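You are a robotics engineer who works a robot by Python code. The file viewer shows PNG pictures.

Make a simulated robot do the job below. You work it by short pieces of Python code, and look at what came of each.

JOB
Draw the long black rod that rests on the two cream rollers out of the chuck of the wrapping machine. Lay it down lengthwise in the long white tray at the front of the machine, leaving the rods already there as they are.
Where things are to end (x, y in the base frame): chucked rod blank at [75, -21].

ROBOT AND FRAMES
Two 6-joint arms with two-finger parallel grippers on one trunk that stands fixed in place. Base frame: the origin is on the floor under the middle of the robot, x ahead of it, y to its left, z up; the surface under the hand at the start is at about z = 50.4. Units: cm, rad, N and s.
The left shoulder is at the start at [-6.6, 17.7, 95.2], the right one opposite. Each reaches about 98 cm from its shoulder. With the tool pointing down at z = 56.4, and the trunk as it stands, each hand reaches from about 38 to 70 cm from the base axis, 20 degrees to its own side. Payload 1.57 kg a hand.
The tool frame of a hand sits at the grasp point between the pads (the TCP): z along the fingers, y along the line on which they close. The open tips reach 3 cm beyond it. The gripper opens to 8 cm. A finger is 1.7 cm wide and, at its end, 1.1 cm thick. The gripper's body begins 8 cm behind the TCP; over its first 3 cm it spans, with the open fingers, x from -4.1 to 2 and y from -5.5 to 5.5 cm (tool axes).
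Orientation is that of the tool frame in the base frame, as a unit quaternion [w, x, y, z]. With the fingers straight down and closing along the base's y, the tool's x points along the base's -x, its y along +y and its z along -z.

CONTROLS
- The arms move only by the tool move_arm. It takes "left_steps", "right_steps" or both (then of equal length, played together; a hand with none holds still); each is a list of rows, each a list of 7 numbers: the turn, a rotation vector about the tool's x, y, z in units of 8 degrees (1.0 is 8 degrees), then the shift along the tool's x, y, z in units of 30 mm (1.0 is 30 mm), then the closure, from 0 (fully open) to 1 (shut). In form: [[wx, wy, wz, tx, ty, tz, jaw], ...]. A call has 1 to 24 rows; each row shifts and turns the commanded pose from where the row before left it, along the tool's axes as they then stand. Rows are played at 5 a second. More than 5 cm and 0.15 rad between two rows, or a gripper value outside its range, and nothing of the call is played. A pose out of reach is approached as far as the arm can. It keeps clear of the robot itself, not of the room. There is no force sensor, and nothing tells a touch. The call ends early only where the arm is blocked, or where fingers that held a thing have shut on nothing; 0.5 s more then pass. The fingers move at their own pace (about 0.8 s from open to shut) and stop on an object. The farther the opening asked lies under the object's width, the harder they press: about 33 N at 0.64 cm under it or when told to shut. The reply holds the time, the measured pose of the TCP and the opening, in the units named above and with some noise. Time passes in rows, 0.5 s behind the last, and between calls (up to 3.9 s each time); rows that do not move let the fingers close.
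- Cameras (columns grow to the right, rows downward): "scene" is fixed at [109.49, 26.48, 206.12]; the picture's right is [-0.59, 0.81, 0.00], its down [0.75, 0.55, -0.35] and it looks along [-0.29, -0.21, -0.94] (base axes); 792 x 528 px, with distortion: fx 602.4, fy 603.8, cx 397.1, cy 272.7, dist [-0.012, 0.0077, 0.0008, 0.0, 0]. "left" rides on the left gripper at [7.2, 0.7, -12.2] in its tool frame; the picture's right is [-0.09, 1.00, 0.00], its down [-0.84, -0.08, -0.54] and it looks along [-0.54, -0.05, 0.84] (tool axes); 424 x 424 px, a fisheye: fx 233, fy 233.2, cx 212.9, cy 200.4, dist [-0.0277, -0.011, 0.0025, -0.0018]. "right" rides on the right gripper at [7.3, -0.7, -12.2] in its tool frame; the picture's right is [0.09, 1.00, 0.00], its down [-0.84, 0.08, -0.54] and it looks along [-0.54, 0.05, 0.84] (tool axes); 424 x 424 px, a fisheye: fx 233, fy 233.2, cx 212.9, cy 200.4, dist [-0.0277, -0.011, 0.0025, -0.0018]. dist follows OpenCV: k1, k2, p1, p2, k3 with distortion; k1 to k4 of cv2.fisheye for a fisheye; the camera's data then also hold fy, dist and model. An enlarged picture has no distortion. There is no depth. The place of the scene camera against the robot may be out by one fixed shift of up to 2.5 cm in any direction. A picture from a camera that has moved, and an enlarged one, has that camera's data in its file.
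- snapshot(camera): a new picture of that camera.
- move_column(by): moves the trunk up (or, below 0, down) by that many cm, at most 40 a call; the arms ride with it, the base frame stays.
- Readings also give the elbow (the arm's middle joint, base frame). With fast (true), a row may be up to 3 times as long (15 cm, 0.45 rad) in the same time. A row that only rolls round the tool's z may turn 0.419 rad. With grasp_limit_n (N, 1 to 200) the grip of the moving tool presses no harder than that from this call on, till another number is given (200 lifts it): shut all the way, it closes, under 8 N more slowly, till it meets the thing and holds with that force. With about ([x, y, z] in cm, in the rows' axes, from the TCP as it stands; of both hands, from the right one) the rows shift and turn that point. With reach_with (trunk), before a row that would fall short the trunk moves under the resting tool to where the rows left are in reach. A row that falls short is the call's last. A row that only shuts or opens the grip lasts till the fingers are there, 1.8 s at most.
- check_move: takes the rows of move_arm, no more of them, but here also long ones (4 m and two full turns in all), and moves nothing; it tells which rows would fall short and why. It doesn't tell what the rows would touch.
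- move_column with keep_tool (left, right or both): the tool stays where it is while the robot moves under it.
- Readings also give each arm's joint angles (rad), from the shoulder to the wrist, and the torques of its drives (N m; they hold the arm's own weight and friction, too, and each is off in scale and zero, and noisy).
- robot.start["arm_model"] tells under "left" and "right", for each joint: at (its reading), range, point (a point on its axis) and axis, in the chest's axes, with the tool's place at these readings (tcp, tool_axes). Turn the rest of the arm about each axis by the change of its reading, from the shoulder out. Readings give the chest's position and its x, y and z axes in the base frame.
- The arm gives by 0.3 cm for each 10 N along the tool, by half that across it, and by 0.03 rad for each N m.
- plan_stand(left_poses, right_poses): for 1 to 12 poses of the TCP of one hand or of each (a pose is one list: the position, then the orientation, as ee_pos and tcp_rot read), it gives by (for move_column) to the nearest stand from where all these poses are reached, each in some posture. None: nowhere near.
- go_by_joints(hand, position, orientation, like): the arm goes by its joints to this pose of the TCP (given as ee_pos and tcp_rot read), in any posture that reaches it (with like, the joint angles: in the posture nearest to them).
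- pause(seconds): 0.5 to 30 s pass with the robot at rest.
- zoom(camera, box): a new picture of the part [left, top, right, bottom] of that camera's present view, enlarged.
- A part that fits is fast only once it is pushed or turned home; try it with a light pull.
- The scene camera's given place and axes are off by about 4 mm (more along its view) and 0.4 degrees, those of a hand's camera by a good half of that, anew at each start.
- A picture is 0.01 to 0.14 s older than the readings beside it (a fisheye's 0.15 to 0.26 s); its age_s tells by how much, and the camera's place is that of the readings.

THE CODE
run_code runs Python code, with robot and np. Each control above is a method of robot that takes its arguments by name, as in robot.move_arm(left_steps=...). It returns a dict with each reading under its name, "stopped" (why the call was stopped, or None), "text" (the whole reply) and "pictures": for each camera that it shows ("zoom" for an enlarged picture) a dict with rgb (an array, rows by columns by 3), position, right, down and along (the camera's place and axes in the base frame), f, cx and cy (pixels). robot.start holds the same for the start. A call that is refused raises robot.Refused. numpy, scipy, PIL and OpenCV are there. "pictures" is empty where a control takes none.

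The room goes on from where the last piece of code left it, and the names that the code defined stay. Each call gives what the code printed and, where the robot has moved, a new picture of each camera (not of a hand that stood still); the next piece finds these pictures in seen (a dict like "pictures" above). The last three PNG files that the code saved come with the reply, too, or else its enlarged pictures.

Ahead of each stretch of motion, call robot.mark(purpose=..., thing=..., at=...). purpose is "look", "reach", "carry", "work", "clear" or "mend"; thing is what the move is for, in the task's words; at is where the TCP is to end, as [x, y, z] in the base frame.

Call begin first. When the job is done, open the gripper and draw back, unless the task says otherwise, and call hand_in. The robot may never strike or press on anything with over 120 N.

Request:
begin()

```text
The code runs in /workdir/runs/start0.
time_s: 0.0
left_ee_pos: [45.05, 37.94, 93.18]
left_tcp_rot: [0.0, 0.0, 1.0, 0.001]
left_finger_gap: 8.0
left_joint angles: [0.403, 0.309, 0.0, 1.707, 0.066, 1.417, -0.408]
left_joint torques: [0.52, -18.09, 0.34, -9.99, -0.33, 0.09, -0.13]
left_elbow: [8.12, 21.78, 125.75]
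right_ee_pos: [52.98, -6.51, 93.09]
right_tcp_rot: [0.0, 0.0, 1.0, 0.0]
right_finger_gap: 7.99
right_joint angles: [-0.197, 0.452, 0.0, 1.614, -0.033, 1.407, 0.201]
right_joint torques: [-1.09, -13.98, 1.27, -5.16, -0.1, 0.02, -0.11]
right_elbow: [13.26, -14.73, 123.01]
trunk travel left (down, up): [-23.7, 9.1]
chest position: [-9.49, -0.12, 95.83]
chest axes: [[0.9859, 0.0004, -0.1672], [-0.0004, 1.0, 0.0], [0.1672, 0.0001, 0.9859]]
at 0 s; pictures: scene, right, left
```

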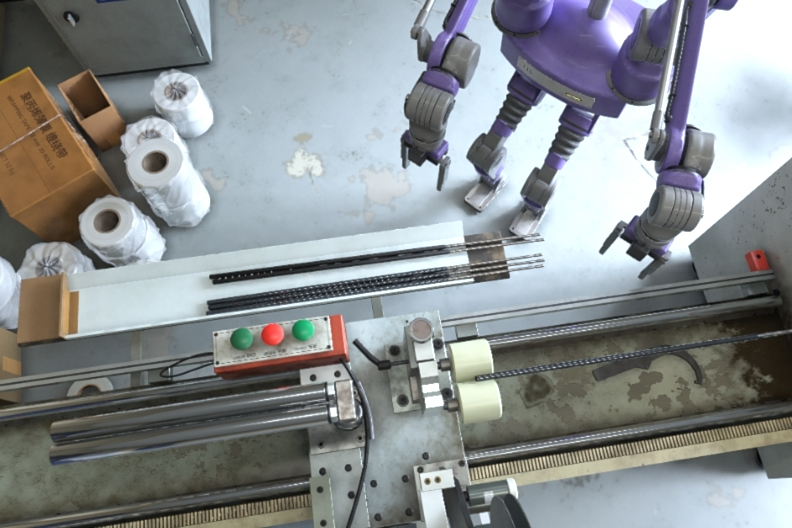

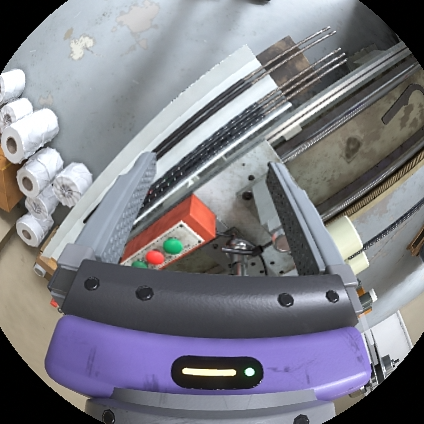

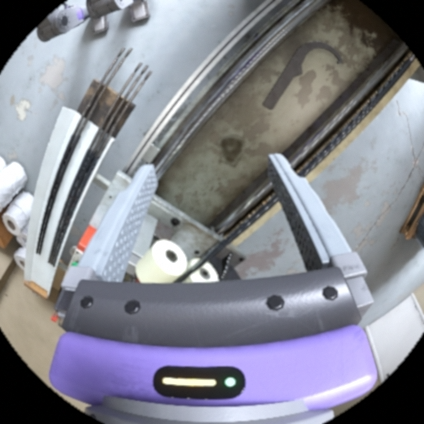

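```python
import json
print(robot.start.keys())
for k,v in robot.start['pictures'].items():
    print(k,{a:(b if a!='rgb' else b.shape) for a,b in v.items()})
print(robot.start['arm_model'])
from PIL import Image
r=robot.zoom(camera='scene',box=[528,240,792,416])
Image.fromarray(r['pictures']['zoom']['rgb']).save('z1.png')
print(r['text'], {a:(b if a!='rgb' else b.shape) for a,b in r['pictures']['zoom'].items()})
r=robot.zoom(camera='scene',box=[380,300,578,432])
Image.fromarray(r['pictures']['zoom']['rgb']).save('z2.png')
r=robot.zoom(camera='scene',box=[0,150,570,400])
Image.fromarray(r['pictures']['zoom']['rgb']).save('z3.png')
```

```text
dict_keys(['stopped', 'text', 'time_s', 'left_ee_pos', 'left_tcp_rot', 'left_finger_gap', 'left_joint angles', 'left_joint torques', 'left_elbow', 'right_ee_pos', 'right_tcp_rot', 'right_finger_gap', 'right_joint angles', 'right_joint torques', 'right_elbow', 'trunk travel left (down, up)', 'chest position', 'chest axes', 'pictures', 'arm_model'])
scene {'position': array([109.49,  26.48, 206.12]), 'right': array([-0.5907,  0.8069,  0.    ]), 'down': array([ 0.7545,  0.5524, -0.3544]), 'along': array([-0.2859, -0.2093, -0.9351]), 'f': 602.4, 'cx': 397.1, 'cy': 272.7, 'fy': 603.8, 'dist': array([-0.012 ,  0.0077,  0.0008,  0.    ,  0.    ]), 'model': 'radial', 'age_s': 0.066, 'rgb': (528, 792, 3)}
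right {'position': array([ 45.74,  -7.08, 105.46]), 'right': array([-9.440e-02,  9.956e-01,  4.000e-04]), 'down': array([0.8363, 0.0791, 0.5426]), 'along': array([ 0.5402,  0.0515, -0.84  ]), 'f': 233.0, 'cx': 212.9, 'cy': 200.4, 'fy': 233.2, 'dist': array([-0.0277, -0.011 ,  0.0025, -0.0018]), 'model': 'fisheye', 'age_s': 0.2, 'rgb': (424, 424, 3)}
left {'position': array([ 37.68,  38.65, 105.25]), 'right': array([8.990e-02, 9.959e-01, 3.000e-04]), 'down': array([ 0.837 , -0.0757,  0.5418]), 'along': array([ 0.5397, -0.0485, -0.8405]), 'f': 233.0, 'cx': 212.9, 'cy': 200.4, 'fy': 233.2, 'dist': array([-0.0277, -0.011 ,  0.0025, -0.0018]), 'model': 'fisheye', 'age_s': 0.236, 'rgb': (424, 424, 3)}
{'left': {'at': [0.40404, 0.30875, 0.0, 1.70711, 0.0665, 1.41633, -0.40876], 'range': [[-2.25147, 2.25147], [-0.90757, 1.46608], [0.0, 0.0], [0.48869, 2.9147], [-2.86234, 2.86234], [-2.00713, 2.00713], [-3.00197, 3.00197]], 'point': [[3.0, 17.66, -16.19], [3.0, 17.66, 0.0], [5.88, 18.89, 9.81], [12.59, 21.76, 32.7], [41.45, 34.09, 28.39], [50.64, 38.02, 28.39], [51.73, 38.02, 21.98]], 'axis': [[0.0, 0.0, 1.0], [0.0, 0.0, 0.0], [0.0, 0.0, 0.0], [0.0, 0.0, 0.0], [-0.9195, -0.3931, 0.0], [-0.3922, 0.9175, -0.0664], [-0.1672, -0.0001, 0.9859]], 'slides': [False, False, False, False, False, False, False], 'tcp': [54.32, 38.02, 6.7], 'tool_axes': [[-0.9859, -0.0004, -0.1672], [-0.0004, 1.0, 0.0], [0.1672, 0.0001, -0.9859]]}, 'right': {'at': [-0.19757, 0.45152, 0.0, 1.6153, -0.03334, 1.40604, 0.20001], 'range': [[-2.25147, 2.25147], [-0.90757, 1.46608], [0.0, 0.0], [0.48869, 2.9147], [-2.86234, 2.86234], [-2.00713, 2.00713], [-3.00197, 3.00197]], 'point': [[3.0, -17.66, -16.19], [3.0, -17.66, 0.0], [7.4, -16.77, 9.26], [17.68, -14.72, 30.88], [48.71, -8.5, 29.47], [58.52, -6.54, 29.47],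 [59.61, -6.54, 23.07]], 'axis': [[0.0, 0.0, -1.0], [0.0, 0.0, 0.0], [0.0, 0.0, 0.0], [0.0, 0.0, 0.0], [0.9805, 0.1964, 0.0], [-0.1963, 0.98, -0.0333], [0.1673, 0.0, -0.9859]], 'slides': [False, False, False, False, False, False, False], 'tcp': [62.2, -6.54, 7.78], 'tool_axes': [[-0.9859, -0.0004, -0.1673], [-0.0004, 1.0, -0.0001], [0.1673, 0.0, -0.9859]]}}
2.97 times; it has an f, cx and cy of its own {'position': array([109.49,  26.48, 206.12]), 'right': array([-0.5907,  0.8069,  0.    ]), 'down': array([ 0.7545,  0.5524, -0.3544]), 'along': array([-0.2859, -0.2093, -0.9351]), 'f': 1790.3, 'cx': -387.7, 'cy': 97.8, 'age_s': 0.066, 'rgb': (524, 792, 3)}
at 0 s; pictures: z1.png, z2.png, z3.png
```

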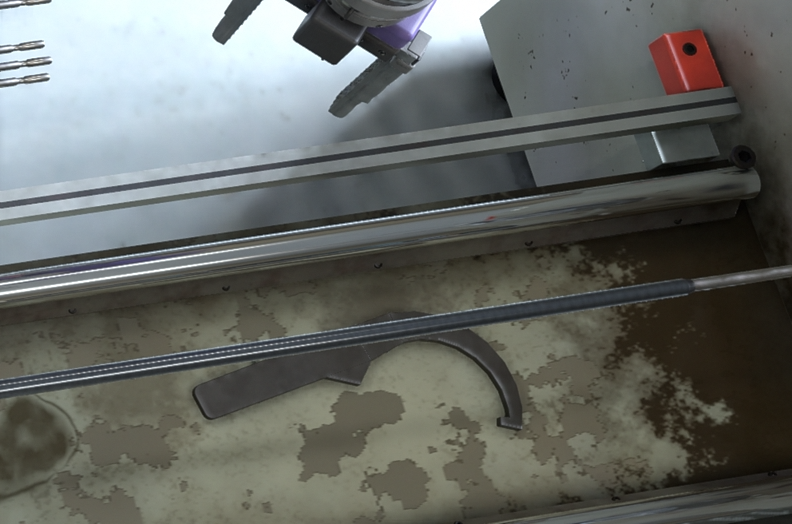

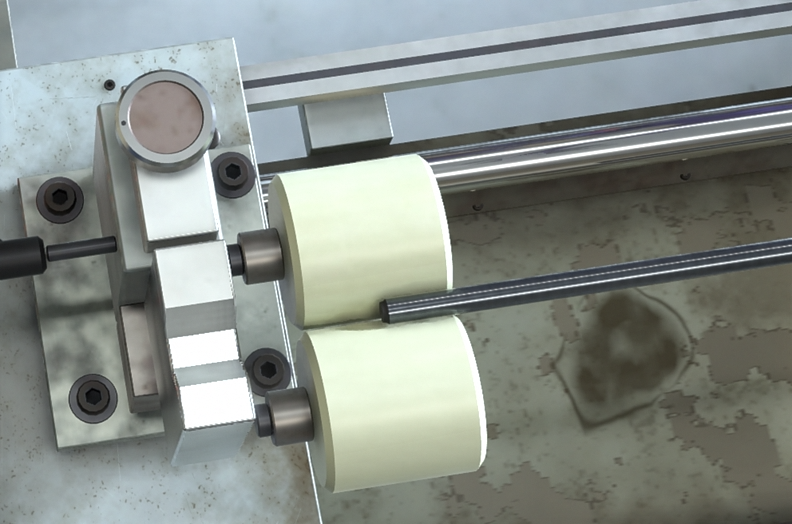

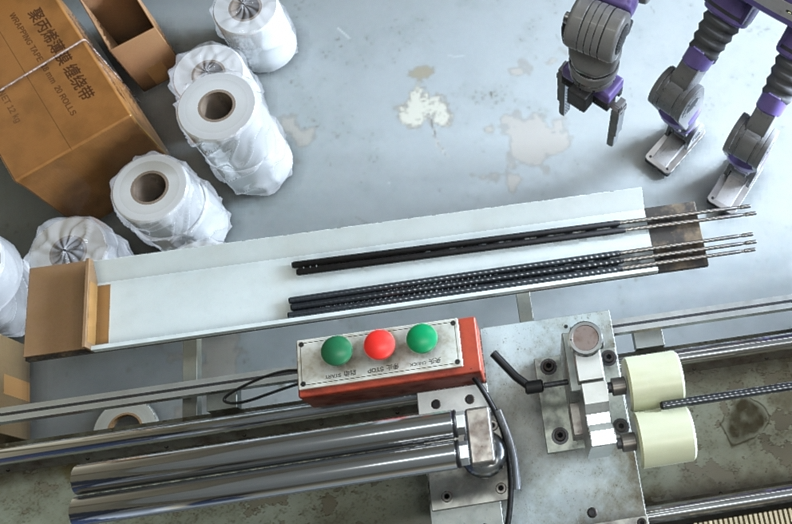

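```python
import cv2
from scipy.spatial.transform import Rotation as R
def ray(p,u,v):
    f=p['f']; fy=p.get('fy',f)
    K=np.array([[f,0,p['cx']],[0,fy,p['cy']],[0,0,1.]])
    pt=np.array([[[u,v]]],float)
    m=p.get('model')
    if m=='fisheye':
        xd=(u-p['cx'])/f; yd=(v-p['cy'])/fy; td=np.hypot(xd,yd); k=p['dist']; t=td
        for i in range(30):
            t-= (t*(1+k[0]*t**2+k[1]*t**4+k[2]*t**6+k[3]*t**8)-td)/(1+3*k[0]*t**2+5*k[1]*t**4+7*k[2]*t**6+9*k[3]*t**8)
        s=np.sin(t)/max(td,1e-9); c=np.array([xd*s,yd*s,np.cos(t)])
    elif m=='radial':
        x=cv2.undistortPoints(pt,K,np.array(p['dist']))[0,0]; c=np.array([x[0],x[1],1])
    else:
        c=np.array([(u-p['cx'])/f,(v-p['cy'])/fy,1])
    d=c[0]*np.array(p['right'])+c[1]*np.array(p['down'])+c[2]*np.array(p['along'])
    return np.array(p['position'],float),d/np.linalg.norm(d)
def proj(p,X):
    d=np.array(X,float)-p['position']; c=np.array([d@p['right'],d@p['down'],d@p['along']])
    f=p['f']; fy=p.get('fy',f); m=p.get('model')
    if m=='fisheye':
        r=np.hypot(c[0],c[1]); t=np.arctan2(r,c[2]); k=p['dist']
        td=t*(1+k[0]*t**2+k[1]*t**4+k[2]*t**6+k[3]*t**8)
        x,y=c[0]/r*td,c[1]/r*td
    elif m=='radial':
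        x,y=c[0]/c[2],c[1]/c[2]; k=p['dist']; r2=x*x+y*y; s=1+k[0]*r2+k[1]*r2**2+k[4]*r2**3
        x,y=x*s+2*k[2]*x*y+k[3]*(r2+2*x*x), y*s+k[2]*(r2+2*y*y)+2*k[3]*x*y
    else: x,y=c[0]/c[2],c[1]/c[2]
    return np.array([f*x+p['cx'],fy*y+p['cy']])
def atz(p,u,v,z):
    o,d=ray(p,u,v); return o+d*(z-o[2])/d[2]
def tri(*rays):
    A=np.zeros((3,3));b=np.zeros(3)
    for o,d in rays:
        M=np.eye(3)-np.outer(d,d);A+=M;b+=M@o
    X=np.linalg.solve(A,b)
    return X,[round(float(np.linalg.norm(np.cross(X-o,d))),2) for o,d in rays]
def zoom(cam,box,name=None):
    p=robot.zoom(camera=cam,box=box)['pictures']['zoom']
    if name: Image.fromarray(p['rgb']).save(name)
    return p
np.set_printoptions(precision=2,suppress=True)
S0=robot.start['pictures']
zl1=zoom('left',[120,190,260,330],'z1.png')
zl2=zoom('left',[270,10,424,164],'z2.png')
zl3=zoom('left',[50,30,170,150],'z3.png')
print(zl1['rgb'].shape)
```

```text
(424, 424, 3)
at 0 s; pictures: z1.png, z2.png, z3.png
```

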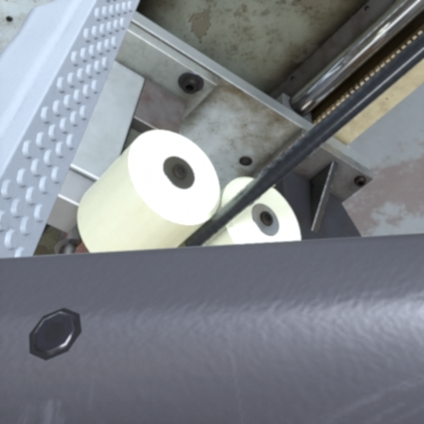

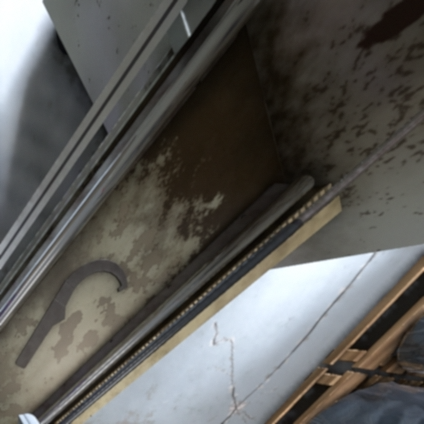

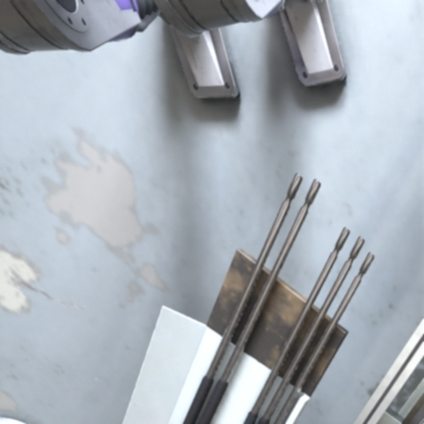

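```python
zr1=zoom('right',[314,170,424,280],'z1.png')
zr2=zoom('right',[235,10,365,140],'z2.png')
zs3=zoom('scene',[420,205,570,305],'z3.png')
```

```text
at 0 s; pictures: z1.png, z2.png, z3.png
```

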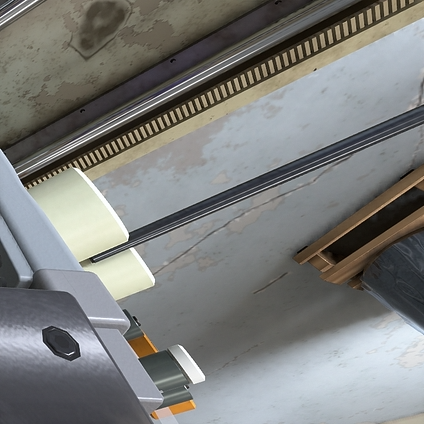

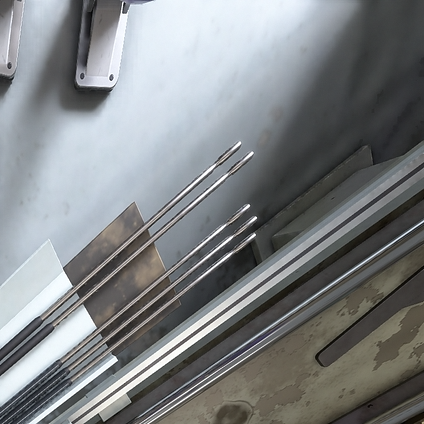

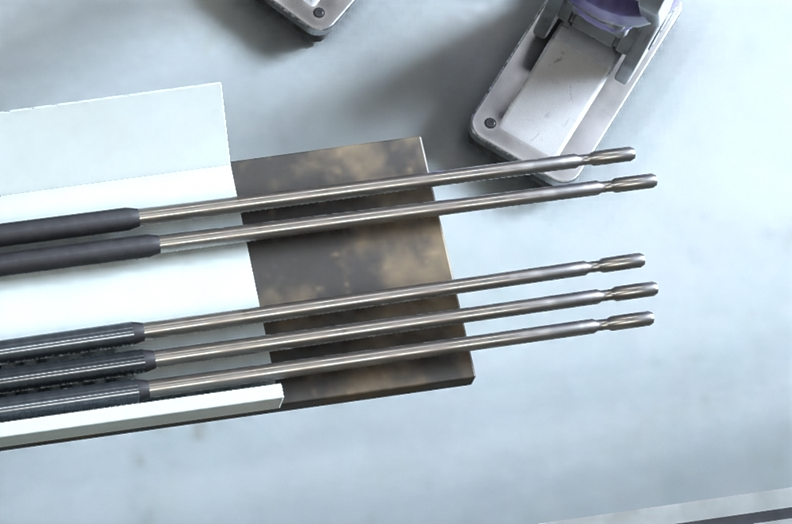

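```python
zs1=zoom('scene',[528,240,792,416]); zs2=zoom('scene',[380,300,578,432])
pts={'A':[(635,153),(240,143),(298,175)],'B':[(657,180),(253,154),(317,181)],'C':[(644,260),(249,206),(346,229)],'D':[(658,288),(256,218),(361,238)],'E':[(654,318),(255,235),(371,254)],'plate':[(421,137),(134,202),(238,250)],'traycorner':[(220,83),(49,239),(163,306)],'Ajun':[(139,217),(41,319),(208,379)],'Bjun':[(160,245),(51,325),(223,382)],'fold':[(231,162),(64,267),(206,324)]}
for k,v in pts.items():
    rs=[ray(zs3,*v[0]),ray(zr2,*v[1]),ray(zl3,*v[2])]
    print(k,tri(*rs),tri(rs[1],rs[2]),tri(rs[0],rs[2]))
print('tip',tri(ray(zs2,382,311),ray(zr1,91,260)))
print('jun',tri(ray(zs1,694,285),ray(zl2,303,218)))
zs4=zoom('scene',[190,240,322,328],'z1.png')
zs5=zoom('scene',[10,240,208,372],'z2.png')
zs6=zoom('scene',[660,240,792,372],'z3.png')
```

```text
A (array([29.09, 18.59, 52.09]), [0.96, 0.48, 0.56]) (array([28.95, 19.14, 52.03]), [0.05, 0.05]) (array([28.28, 17.82, 49.4 ]), [0.44, 0.44])
B (array([29.79, 20.39, 52.22]), [0.99, 0.47, 0.6]) (array([29.63, 20.97, 52.13]), [0.02, 0.02]) (array([28.94, 19.66, 49.38]), [0.47, 0.47])
C (array([34.01, 22.2 , 52.12]), [0.98, 0.5, 0.57]) (array([33.84, 22.76, 52.11]), [0.03, 0.03]) (array([33.43, 21.58, 49.57]), [0.48, 0.48])
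D (array([34.95, 23.61, 52.14]), [0.96, 0.48, 0.57]) (array([34.79, 24.16, 52.1 ]), [0.02, 0.02]) (array([34.42, 23.06, 49.69]), [0.5, 0.5])
E (array([36.5 , 24.32, 52.11]), [0.97, 0.49, 0.56]) (array([36.32, 24.87, 52.1 ]), [0.02, 0.02]) (array([36.05, 23.8 , 49.77]), [0.51, 0.51])
plate (array([34.57,  8.83, 50.66]), [1.07, 0.59, 0.58]) (array([34.51,  9.46, 50.63]), [0.05, 0.05]) (array([34.08,  7.9 , 48.61]), [0.56, 0.56])
traycorner (array([39.22, -1.24, 52.61]), [1.19, 0.8, 0.48]) (array([39.18, -0.47, 52.85]), [0.0, 0.0]) (array([38.89, -2.42, 50.87]), [0.52, 0.52])
Ajun (array([47.86, -0.55, 51.76]), [1.11, 0.76, 0.45]) (array([47.76,  0.17, 52.02]), [0.09, 0.09]) (array([47.83, -1.48, 50.46]), [0.56, 0.56])
Bjun (array([48.45,  1.11, 51.53]), [1.0, 0.66, 0.43]) (array([48.36,  1.74, 51.73]), [0.09, 0.09]) (array([48.44,  0.31, 50.37]), [0.53, 0.53])
fold (array([41.71,  1.51, 50.56]), [1.22, 0.83, 0.48]) (array([41.6 ,  2.29, 50.87]), [0.03, 0.03]) (array([41.46,  0.34, 48.68]), [0.53, 0.53])
tip (array([78.57, 26.15, 74.98]), [0.86, 0.86])
jun (array([32.63, 72.25, 74.54]), [0.51, 0.51])
at 0 s; pictures: z1.png, z2.png, z3.png
```

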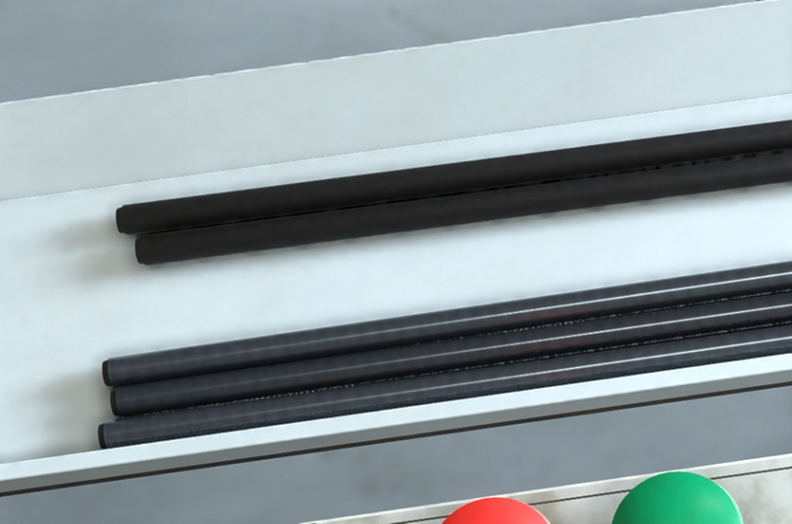

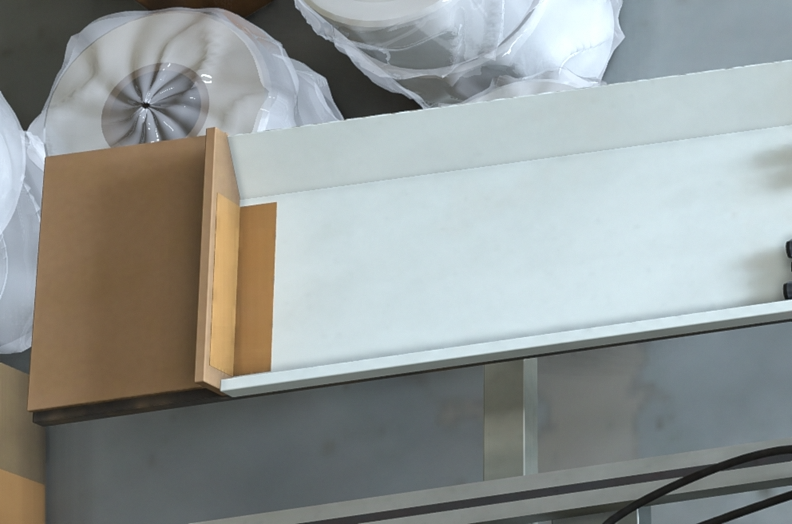

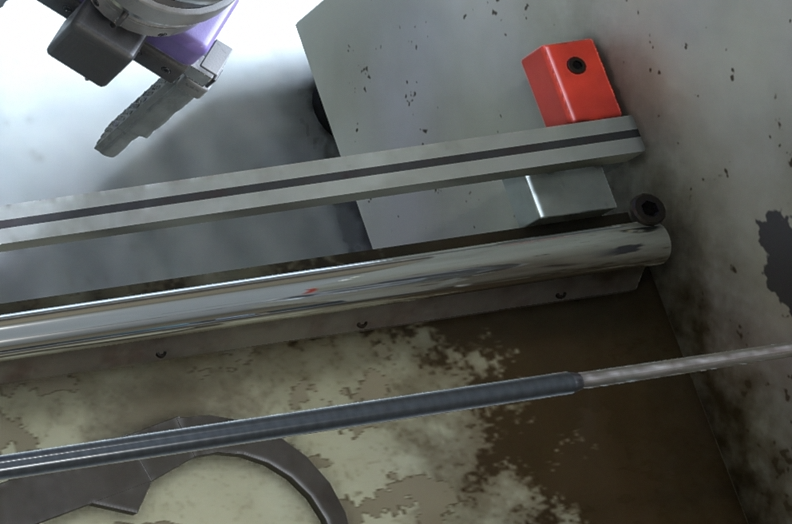

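```python
zs7=zoom('scene',[205,300,355,400],'z1.png')
zs8=zoom('scene',[380,110,560,240],'z2.png')
zs9=zoom('scene',[580,200,712,288],'z3.png')
```

```text
at 0 s; pictures: z1.png, z2.png, z3.png
```

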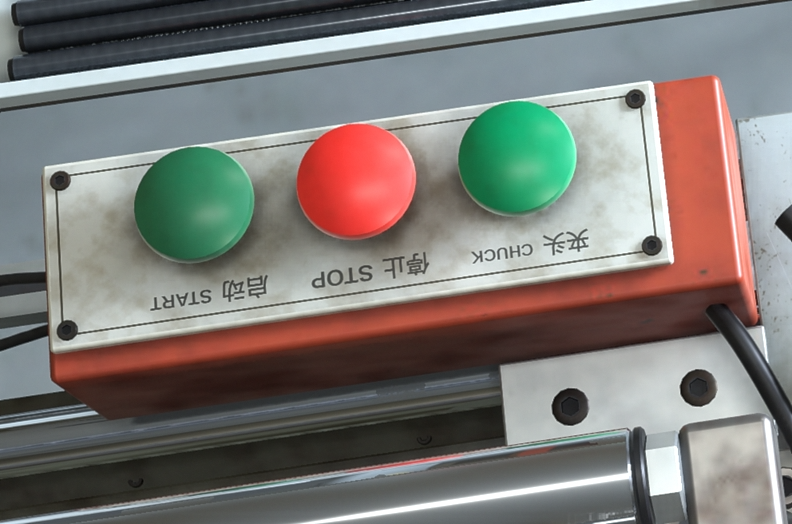

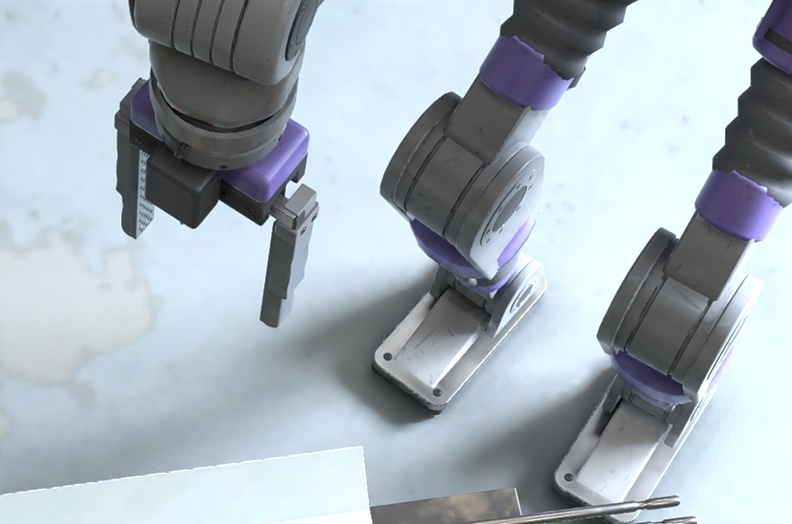

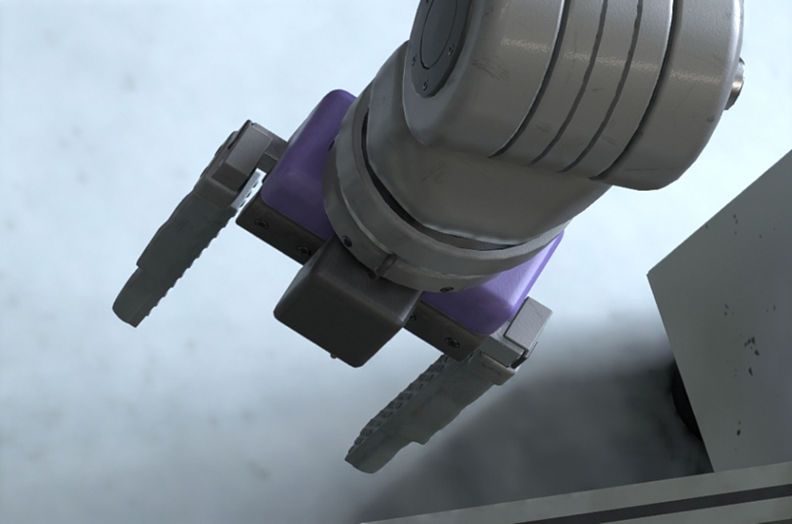

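```python
zr3=zoom('right',[110,170,230,290],'z1.png')
zl4=zoom('left',[10,200,110,300],'z2.png')
zr4=zoom('right',[20,180,130,290],'z3.png')
```

```text
at 0 s; pictures: z1.png, z2.png, z3.png
```

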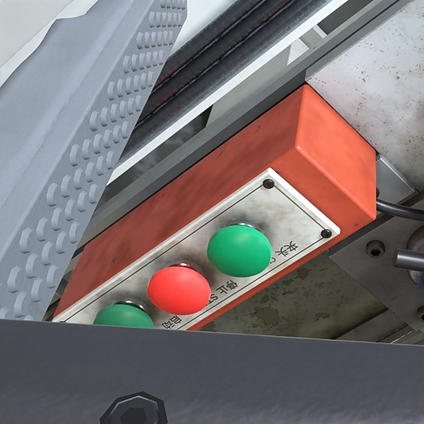

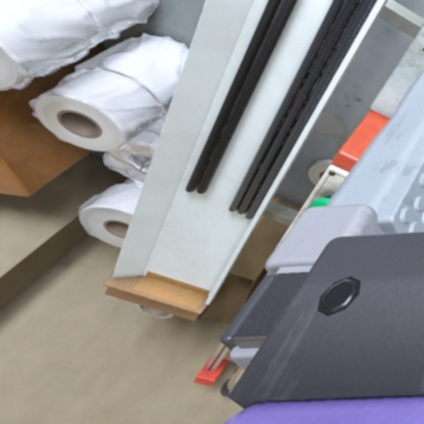

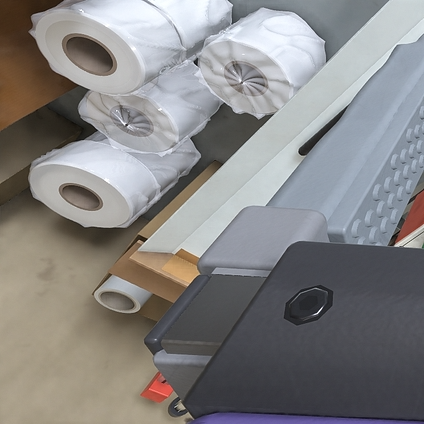

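```python
from scipy.optimize import least_squares
obs={}
for k,v in pts.items(): obs[k]=[('s',zs3,v[0]),('r',zr2,v[1]),('l',zl3,v[2])]
obs['tip']=[('s',zs2,(382,311)),('r',zr1,(91,260))]
obs['jun']=[('s',zs1,(694,285)),('l',zl2,(303,218))]
obs['screw1']=[('s',zs7,(635,99)),('r',zr3,(269,184))]
obs['screw2']=[('s',zs7,(652,245)),('r',zr3,(326,234))]
obs['Atip']=[('s',zs4,(117,220)),('l',zl4,(189,190)),('r',zr4,(301,152))]
obs['Btip']=[('s',zs4,(136,251)),('l',zl4,(201,191))]
obs['Ctip']=[('s',zs4,(103,373)),('l',zl4,(232,209))]
obs['Dtip']=[('s',zs4,(111,403)),('l',zl4,(241,212))]
obs['Etip']=[('s',zs4,(99,436)),('l',zl4,(249,217))]
obs['Cjun']=[('s',zs3,(144,332)),('r',zr2,(62,362))]
obs['Ejun']=[('s',zs3,(149,390))]
del obs['Ejun']
obs['footR1']=[('s',zs8,(388,356)),('l',zl3,(196,88))]
obs['footR2']=[('s',zs8,(437,393)),('l',zl3,(230,87))]
obs['footL1']=[('s',zs8,(569,477)),('l',zl3,(306,75)),('r',zr2,(83,74))]
obs['hook']=[('s',zs1,(498,424)),('l',zl2,(119,290))]
obs['wallcorner']=[('s',zs3,(281,384)),('r',zr2,(117,360)),('l',zl3,(310,398))]
del obs['wallcorner']
known=[(zs8,(270,323),np.array([52.98,-6.51+4.55,93.09-3])),(zs8,(130,233),np.array([52.98,-6.51-4.55,93.09-3])),(zs9,(126,316),np.array([45.05,37.94-4.55,90.18])),(zs9,(361,462),np.array([45.05,37.94+4.55,90.18]))]
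def cray(c,p,uv,x):
    i={'s':0,'r':6,'l':12}[c]; o,d=ray(p,*uv)
    return o+x[i:i+3], R.from_rotvec(x[i+3:i+6]).apply(d)
def res(x):
    out=[]
    for k,v in obs.items():
        rs=[cray(c,p,uv,x) for c,p,uv in v]; X,_=tri(*rs)
        for o,d in rs: out+=list(np.cross(X-o,d)/0.1)
    for p,uv,X in known:
        o,d=cray('s',p,uv,x); out+=list(np.cross(X-o,d)/0.3)
    out+=list(x[0:3]/1.5)+list(x[3:6]/0.007)+list(x[6:9]/0.2)+list(x[9:12]/0.004)+list(x[12:15]/0.2)+list(x[15:18]/0.004)
    return np.array(out)
sol=least_squares(res,np.zeros(18)); XC=sol.x
print(XC.reshape(6,3)*np.array([1,57.3,1,57.3,1,57.3])[:,None], sol.cost)
P={}
for k,v in obs.items():
    P[k],e=tri(*[cray(c,p,uv,XC) for c,p,uv in v]); print(k,P[k],e)
d=P['tip']-P['jun']; print(d,np.linalg.norm(d),np.degrees(np.arctan2(d[1],d[0])))
for k in 'ABCDE':
    d=P[k+'tip']-P[k]; print(k,d,np.linalg.norm(d),np.degrees(np.arctan2(d[1],d[0])))
```

```text
[[-1.01  0.08 -1.37]
 [ 0.65  0.04  0.27]
 [-0.06 -0.03  0.02]
 [-0.01 -0.11 -0.05]
 [ 0.08  0.15 -0.01]
 [-0.18  0.1  -0.03]] 11.900042240033516
A [28.97 19.13 52.02] [0.04, 0.02, 0.02]
B [29.66 20.94 52.13] [0.01, 0.03, 0.03]
C [33.88 22.75 52.06] [0.05, 0.01, 0.05]
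D [34.81 24.16 52.06] [0.04, 0.02, 0.05]
E [36.36 24.87 52.05] [0.04, 0.01, 0.05]
plate [34.5   9.43 50.78] [0.11, 0.07, 0.06]
traycorner [39.19 -0.54 52.93] [0.06, 0.06, 0.04]
Ajun [47.76  0.17 52.12] [0.05, 0.06, 0.05]
Bjun [48.33  1.81 51.88] [0.16, 0.14, 0.07]
fold [41.64  2.18 50.85] [0.09, 0.08, 0.04]
tip [78.34 26.97 74.93] [0.05, 0.05]
jun [32.23 72.94 74.33] [0.01, 0.01]
screw1 [ 84.67 -11.68  58.67] [0.03, 0.03]
screw2 [89.77 -6.59 58.72] [0.01, 0.01]
Atip [ 93.1  -46.06  51.73] [0.04, 0.05, 0.03]
Btip [ 93.7  -44.42  51.54] [0.0, 0.0]
Ctip [ 98.83 -41.68  51.55] [0.02, 0.02]
Dtip [ 99.67 -40.38  51.65] [0.0, 0.0]
Etip [101.14 -39.73  51.67] [0.04, 0.04]
Cjun [52.86  4.13 52.11] [0.02, 0.02]
footR1 [  7.69 -12.61   3.95] [0.01, 0.01]
footR2 [ 7.79 -6.94  3.07] [0.08, 0.08]
footL1 [7.83 7.53 3.7 ] [0.08, 0.0, 0.07]
hook [34.88 76.41 39.17] [0.02, 0.02]
[ 46.11 -45.97   0.59] 65.11937946012428 -44.91351153096306
A [ 64.14 -65.19  -0.29] 91.45292930846453 -45.468083540647626
B [ 64.04 -65.35  -0.59] 91.5021915435005 -45.57917211343603
C [ 64.96 -64.43  -0.5 ] 91.49234344457757 -44.76613616712897
D [ 64.86 -64.54  -0.41] 91.49931649870123 -44.85999920959538
E [ 64.78 -64.6   -0.39] 91.48680369552726 -44.918044514525725
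at 0 s; pictures: none, as the robot has not moved
```

```python
U=np.array([1,-1,0])/2**.5; N=np.array([1,1,0])/2**.5; Z=np.array([0,0,1.])
M=np.array([U,N,Z])
def m(X): return M@np.array(X,float)
def b(u,n,z): return M.T@np.array([u,n,z],float)
for k in P: print(k,m(P[k]))
print('target',m([75,-21,51]))
def satz(p,uv,z):
    o,d=cray('s',p,uv,XC); return m(o+d*(z-o[2])/d[2])
print('tray far end floor',satz(zs5,(240,199),50.8),satz(zs5,(236,370),50.8),'wall top',satz(zs5,(222,379),53),satz(zs3,(281,384),53),satz(zs3,(284,407),50.6),'flap',satz(zs5,(229,136),52.9))
print('plate',satz(zs3,(474,377),50.6))
print('rollers', [satz(zs2,uv,72) for uv in [(285,172),(418,154),(335,491),(478,470)]])
def quat(Rm):
    q=R.from_matrix(Rm).as_quat(); return [q[3],q[0],q[1],q[2]]
def rot(q): return R.from_quat([q[1],q[2],q[3],q[0]]).as_matrix()
def ori(tilt=0,roll=0,flip=False,yaw=0):
    # tilt: fingers lean toward +u ; roll: fingers lean toward +n
    R0=np.array([-U,N,-Z]).T if not flip else np.array([U,-N,-Z]).T
    return R.from_rotvec(Z*np.radians(yaw)).as_matrix()@R.from_rotvec(U*np.radians(roll)).as_matrix()@R.from_rotvec(-N*np.radians(tilt)).as_matrix()@R0
print(m(ori(30,0)[:,2]),m(ori(0,30)[:,2]))
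for tilt in (0,15,30,45):
  for uu in (52,58,64,68,72):
    try:
        r=robot.plan_stand(left_poses=[list(b(uu,38,53.5))+quat(ori(tilt))]); print(tilt,uu,r['text'])
    except Exception as e: print(tilt,uu,e)
```

```text
A [ 6.95 34.01 52.02]
B [ 6.17 35.77 52.13]
C [ 7.87 40.04 52.06]
D [ 7.53 41.7  52.06]
E [ 8.12 43.3  52.05]
plate [17.72 31.06 50.78]
traycorner [28.09 27.32 52.93]
Ajun [33.65 33.89 52.12]
Bjun [32.9  35.45 51.88]
fold [27.9  30.99 50.85]
tip [36.32 74.46 74.93]
jun [-28.79  74.36  74.33]
screw1 [68.13 51.61 58.67]
screw2 [68.13 58.82 58.72]
Atip [98.4  33.27 51.73]
Btip [97.66 34.85 51.54]
Ctip [99.36 40.42 51.55]
Dtip [99.03 41.92 51.65]
Etip [99.61 43.43 51.67]
Cjun [34.46 40.29 52.11]
footR1 [14.36 -3.48  3.95]
footR2 [10.41  0.6   3.07]
footL1 [ 0.21 10.86  3.7 ]
hook [-29.37  78.7   39.17]
target [67.88 38.18 51.  ]
tray far end floor [135.9   31.23  50.8 ] [135.69  43.3   50.8 ] wall top [135.45  44.52  53.  ] [28.18 44.43 53.  ] [27.8  44.89 50.6 ] flap [135.74  27.45  52.9 ]
plate [17.69 44.69 50.6 ]
rollers [array([39.82, 65.41, 72.  ]), array([32.13, 65.49, 72.  ]), array([40.3 , 83.21, 72.  ]), array([32.39, 83.26, 72.  ])]
[ 0.5   0.   -0.87] [ 0.    0.5  -0.87]
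0 52 by: None
0 58 by: None
0 64 by: None
0 68 by: None
0 72 by: None
15 52 by: None
15 58 by: None
15 64 by: None
15 68 by: None
15 72 by: None
30 52 by: -10.0
30 58 by: None
30 64 by: None
30 68 by: None
30 72 by: None
45 52 by: -10.0
45 58 by: -10.0
45 64 by: None
45 68 by: None
45 72 by: None
at 0 s; pictures: scene
```

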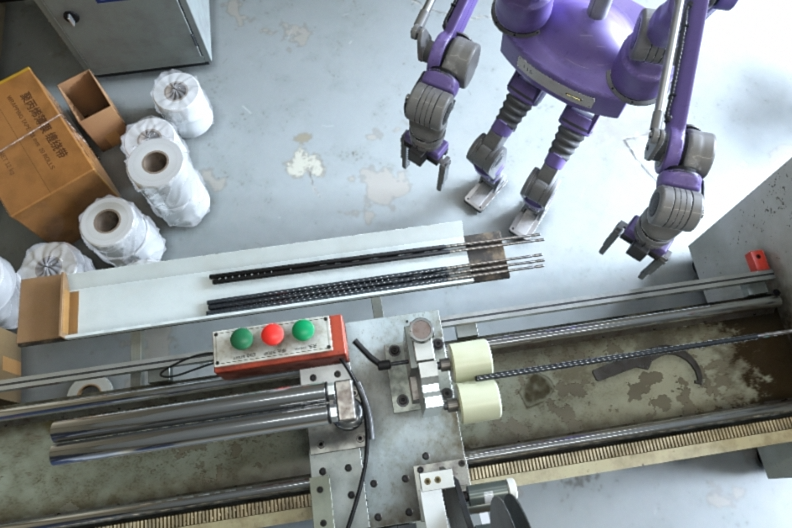

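```python
def stand(poses,hand='left'):
    r=robot.plan_stand(**{hand+'_poses':poses}); return r.get('by')
def pose(u,n,z,Rm): return [float(a) for a in list(b(u,n,z))+quat(Rm)]
def maxu(Rm,z=53.3,hand='left',n=37.8):
    lo,hi=30,90; by=None
    for i in range(7):
        mid=(lo+hi)/2; s=stand([pose(mid,n,z,Rm)],hand)
        if s is None: hi=mid
        else: lo=mid; by=s
    return round(lo,1),by
for flip in (False,True):
    for tilt in (0,30,40,50,60):
        print(flip,tilt,maxu(ori(tilt,0,flip)),'roll15',maxu(ori(tilt,15,flip)),'right',maxu(ori(tilt,0,flip),hand='right'),'pick',[stand([pose(uu,74.4,76,ori(tilt,0,flip))]) for uu in (-14,-10,-6,0)])
```

```text
False 0 (45.0, 0.0) roll15 (47.3, 0.0) right (54.8, -20.0) pick [0.0, 0.0, 0.0, 0.0]
False 30 (55.3, -10.0) roll15 (59.1, -10.0) right (66.1, -20.0) pick [0.0, 0.0, 0.0, 0.0]
False 40 (59.5, -10.0) roll15 (61.4, -10.0) right (68.9, -20.0) pick [0.0, 0.0, 0.0, 0.0]
False 50 (61.4, -10.0) roll15 (63.3, -10.0) right (71.2, -20.0) pick [0.0, 0.0, 0.0, 0.0]
False 60 (62.8, -10.0) roll15 (64.2, -10.0) right (72.7, -20.0) pick [0.0, 0.0, 0.0, 0.0]
True 0 (45.0, 0.0) roll15 (47.3, 0.0) right (54.8, -20.0) pick [0.0, 0.0, 0.0, 0.0]
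True 30 (55.3, -10.0) roll15 (59.1, -10.0) right (66.1, -20.0) pick [0.0, 0.0, 0.0, 0.0]
True 40 (59.5, -10.0) roll15 (61.4, -10.0) right (68.9, -20.0) pick [0.0, 0.0, 0.0, 0.0]
True 50 (61.4, -10.0) roll15 (63.3, -10.0) right (71.2, -20.0) pick [0.0, 0.0, 0.0, 0.0]
True 60 (62.8, -10.0) roll15 (64.2, -10.0) right (72.7, -20.0) pick [0.0, 0.0, 0.0, 0.0]
at 0 s; pictures: scene
```

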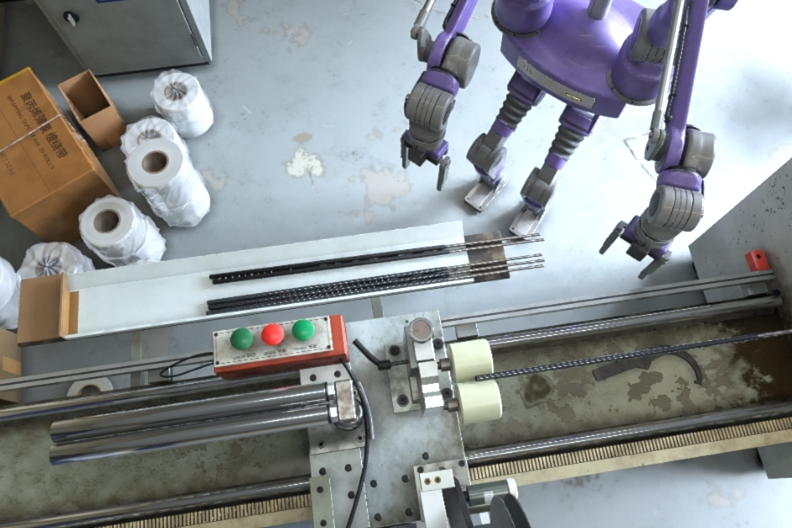

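```python
def row(p0,R0,p1,R1,jaw):
    w=R.from_matrix(R0.T@R1).as_rotvec()/np.radians(8); t=R0.T@(np.array(p1)-np.array(p0))/3.0
    return [float(a) for a in list(w)+list(t)+[jaw]]
st=robot.start
pL,RL=np.array(st['left_ee_pos']),rot(st['left_tcp_rot'])
pR,RR=np.array(st['right_ee_pos']),rot(st['right_tcp_rot'])
print(m(pL),m(pR))
pR2=np.array([35,-38,95.])
for tilt in (35,45):
  for uu in (54,58,60,62,64,66):
    r=robot.check_move(left_steps=[[0,0,0,0,0,0,0],row(pL,RL,b(30,37.8,66),ori(tilt),0),row(b(30,37.8,66),ori(tilt),b(uu,37.8,53.3),ori(tilt),0)],right_steps=[row(pR,RR,pR2,RR,0),[0]*7,[0]*7])
    print(tilt,uu,r['text'])
print(r.keys())
```

```text
[ 5.03 58.68 93.18] [42.07 32.86 93.09]
35 54 every row is in reach
35 58 left hand would fall short: row 3 (row 3: joint 2 at its end (1 is at the shoulder); short by 0.8 cm and 0.0 rad; the last pose is in reach with the trunk moved by -5.0 cm; with reach_with the robot looks for a place from which the rows are in reach)
35 60 left hand would fall short: row 3 (row 3: joint 2 at its end (1 is at the shoulder); short by 2.4 cm and 0.0 rad; the last pose is in reach with the trunk moved by -5.0 cm; with reach_with the robot looks for a place from which the rows are in reach)
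35 62 left hand would fall short: row 3 (row 3: joint 2 at its end (1 is at the shoulder); short by 4.0 cm and 0.0 rad; no clear posture reaches the last pose from here; with reach_with the robot looks for a place from which the rows are in reach)
35 64 left hand would fall short: row 3 (row 3: joint 2 at its end (1 is at the shoulder); short by 5.7 cm and 0.0 rad; no clear posture reaches the last pose from here; with reach_with the robot looks for a place from which the rows are in reach)
35 66 left hand would fall short: row 3 (row 3: joint 2 at its end (1 is at the shoulder); short by 7.4 cm and 0.0 rad; no clear posture reaches the last pose from here; with reach_with the robot looks for a place from which the rows are in reach)
45 54 every row is in reach
45 58 left hand would fall short: row 3 (row 3: joint 2 at its end (1 is at the shoulder); short by 0.5 cm and 0.0 rad; the last pose is in reach with the trunk moved by -10.0 cm; with reach_with the robot looks for a place from which the rows are in reach)
45 60 left hand would fall short: row 3 (row 3: joint 2 at its end (1 is at the shoulder); short by 2.0 cm and 0.0 rad; the last pose is in reach with the trunk moved by -5.0 cm; with reach_with the robot looks for a place from which the rows are in reach)
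45 62 left hand would fall short: row 3 (row 3: joint 2 at its end (1 is at the shoulder); short by 3.5 cm and 0.0 rad; no clear posture reaches the last pose from here; with reach_with the robot looks for a place from which the rows are in reach)
45 64 left hand would fall short: row 3 (row 3: joint 2 at its end (1 is at the shoulder); short by 5.1 cm and 0.0 rad; no clear posture reaches the last pose from here; with reach_with the robot looks for a place from which the rows are in reach)
45 66 left hand would fall short: row 3 (row 3: joint 2 at its end (1 is at the shoulder); short by 6.7 cm and 0.0 rad; no clear posture reaches the last pose from here; with reach_with the robot looks for a place from which the rows are in reach)
dict_keys(['stopped', 'text', 'left hand would fall short', 'pictures'])
at 0 s; pictures: scene
```

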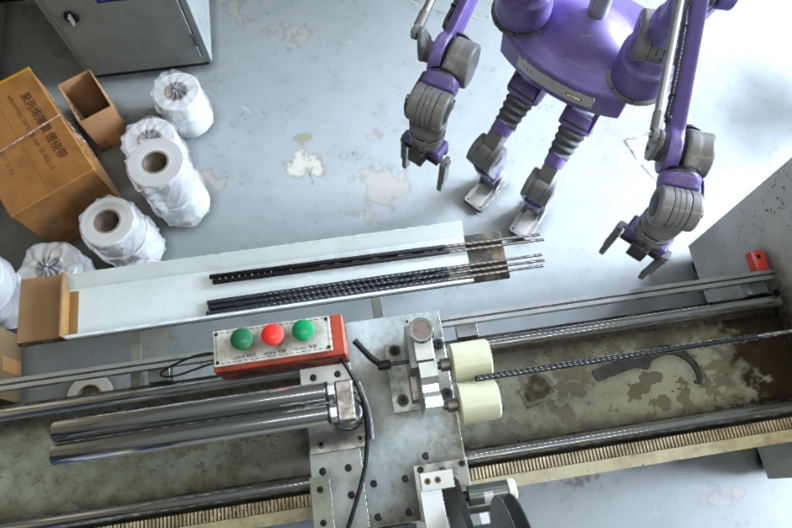

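```python
zs10=zoom('scene',[330,300,530,432],'z1.png')
zr5=zoom('right',[210,140,350,280],'z2.png')
zl5=zoom('left',[344,30,424,110],'z3.png')
```

```text
at 0 s; pictures: z1.png, z2.png, z3.png
```

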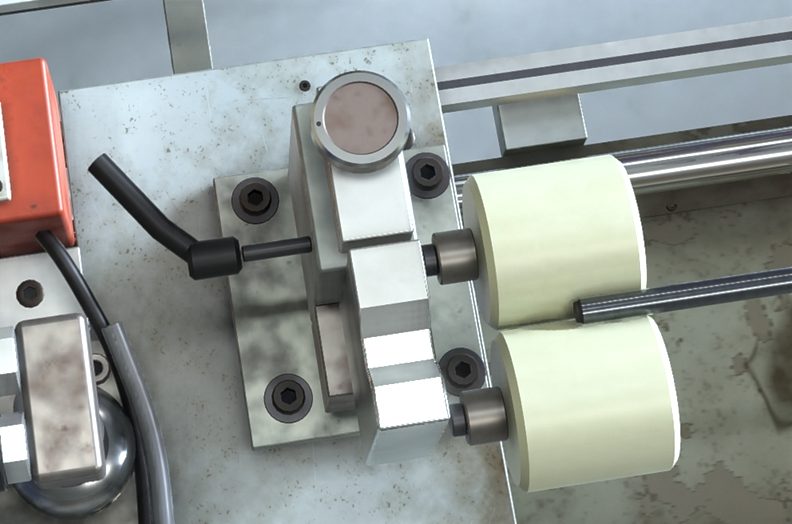

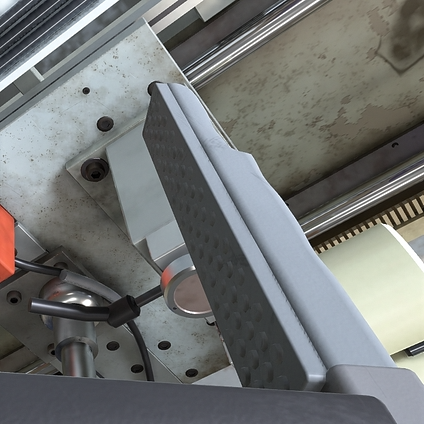

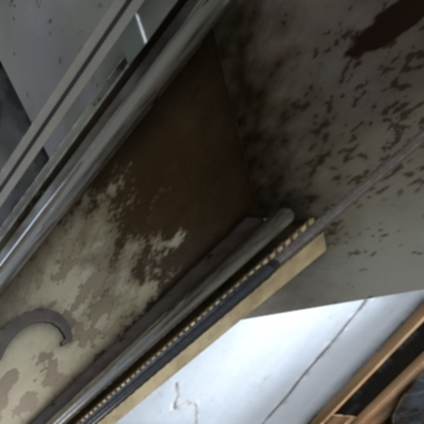

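```python
def T(*a):
    X,e=tri(*[cray(c,p,uv,XC) for c,p,uv in a]); return m(X),e
def atn(c,p,uv,n,cor=True):
    o,d=cray(c,p,uv,XC) if cor else ray(p,*uv); return m(o+d*(n-o@N)/(d@N))
def atu(c,p,uv,u,cor=True):
    o,d=cray(c,p,uv,XC) if cor else ray(p,*uv); return m(o+d*(u-o@U)/(d@U))
print('knob',T(('s',zs10,(362,117)),('r',zr5,(193,293))))
print('lever',T(('s',zs10,(98,160)),('r',zr5,(33,305))))
print('bolt',T(('s',zs10,(255,200)),('r',zr5,(95,171))))
print('hubs',atu('l',zl1,(179,171),31.5),atu('l',zl1,(266,218),31.5))
print('steel seen to',atn('l',zl5,(423,134),74.4),atn('l',zl2,(423,115),74.4))
print('rod in left',[atn('l',zl1,uv,74.4) for uv in [(192,243),(410,58)]], atn('l',zl5,(278,260),74.4))
print('rod in right',[atn('r',zr1,uv,74.4) for uv in [(91,260),(423,116)]])
print('rod in scene',[satz(zs2,uv,74.6) for uv in [(382,311),(790,251)]],[satz(zs1,uv,74.6) for uv in [(2,388),(690,286)]])
print('notch',atn('s',zs2,(204,350),74.42),atn('s',zs2,(382,311),74.42), 'top',atn('s',zs2,(205,343),74.42))
zs11=zoom('scene',[400,335,532,423],'z1.png')
zl6=zoom('left',[384,30,424,70],'z2.png')
zs12=zoom('scene',[40,330,400,528],'z3.png')
```

```text
knob (array([46.28, 61.19, 72.29]), [0.35, 0.35])
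lever (array([61.28, 59.85, 65.24]), [0.12, 0.12])
bolt (array([51.84, 60.15, 50.26]), [0.01, 0.01])
hubs [31.5  69.8  72.27] [31.5  78.68 72.2 ]
steel seen to [-36.94  74.4   74.03] [-36.65  74.4   74.27]
rod in left [array([35.81, 74.4 , 74.28]), array([11.18, 74.4 , 74.45])] [-28.77  74.4   74.18]
rod in right [array([36.28, 74.4 , 74.98]), array([ 8.38, 74.4 , 74.85])]
rod in scene [array([36.32, 74.41, 74.6 ]), array([13.4 , 74.45, 74.6 ])] [array([24.63, 74.39, 74.6 ]), array([-28.3 ,  74.43,  74.6 ])]
notch [45.92 74.42 70.44] [36.33 74.42 74.68] top [46.01 74.42 72.8 ]
at 0 s; pictures: z1.png, z2.png, z3.png
```

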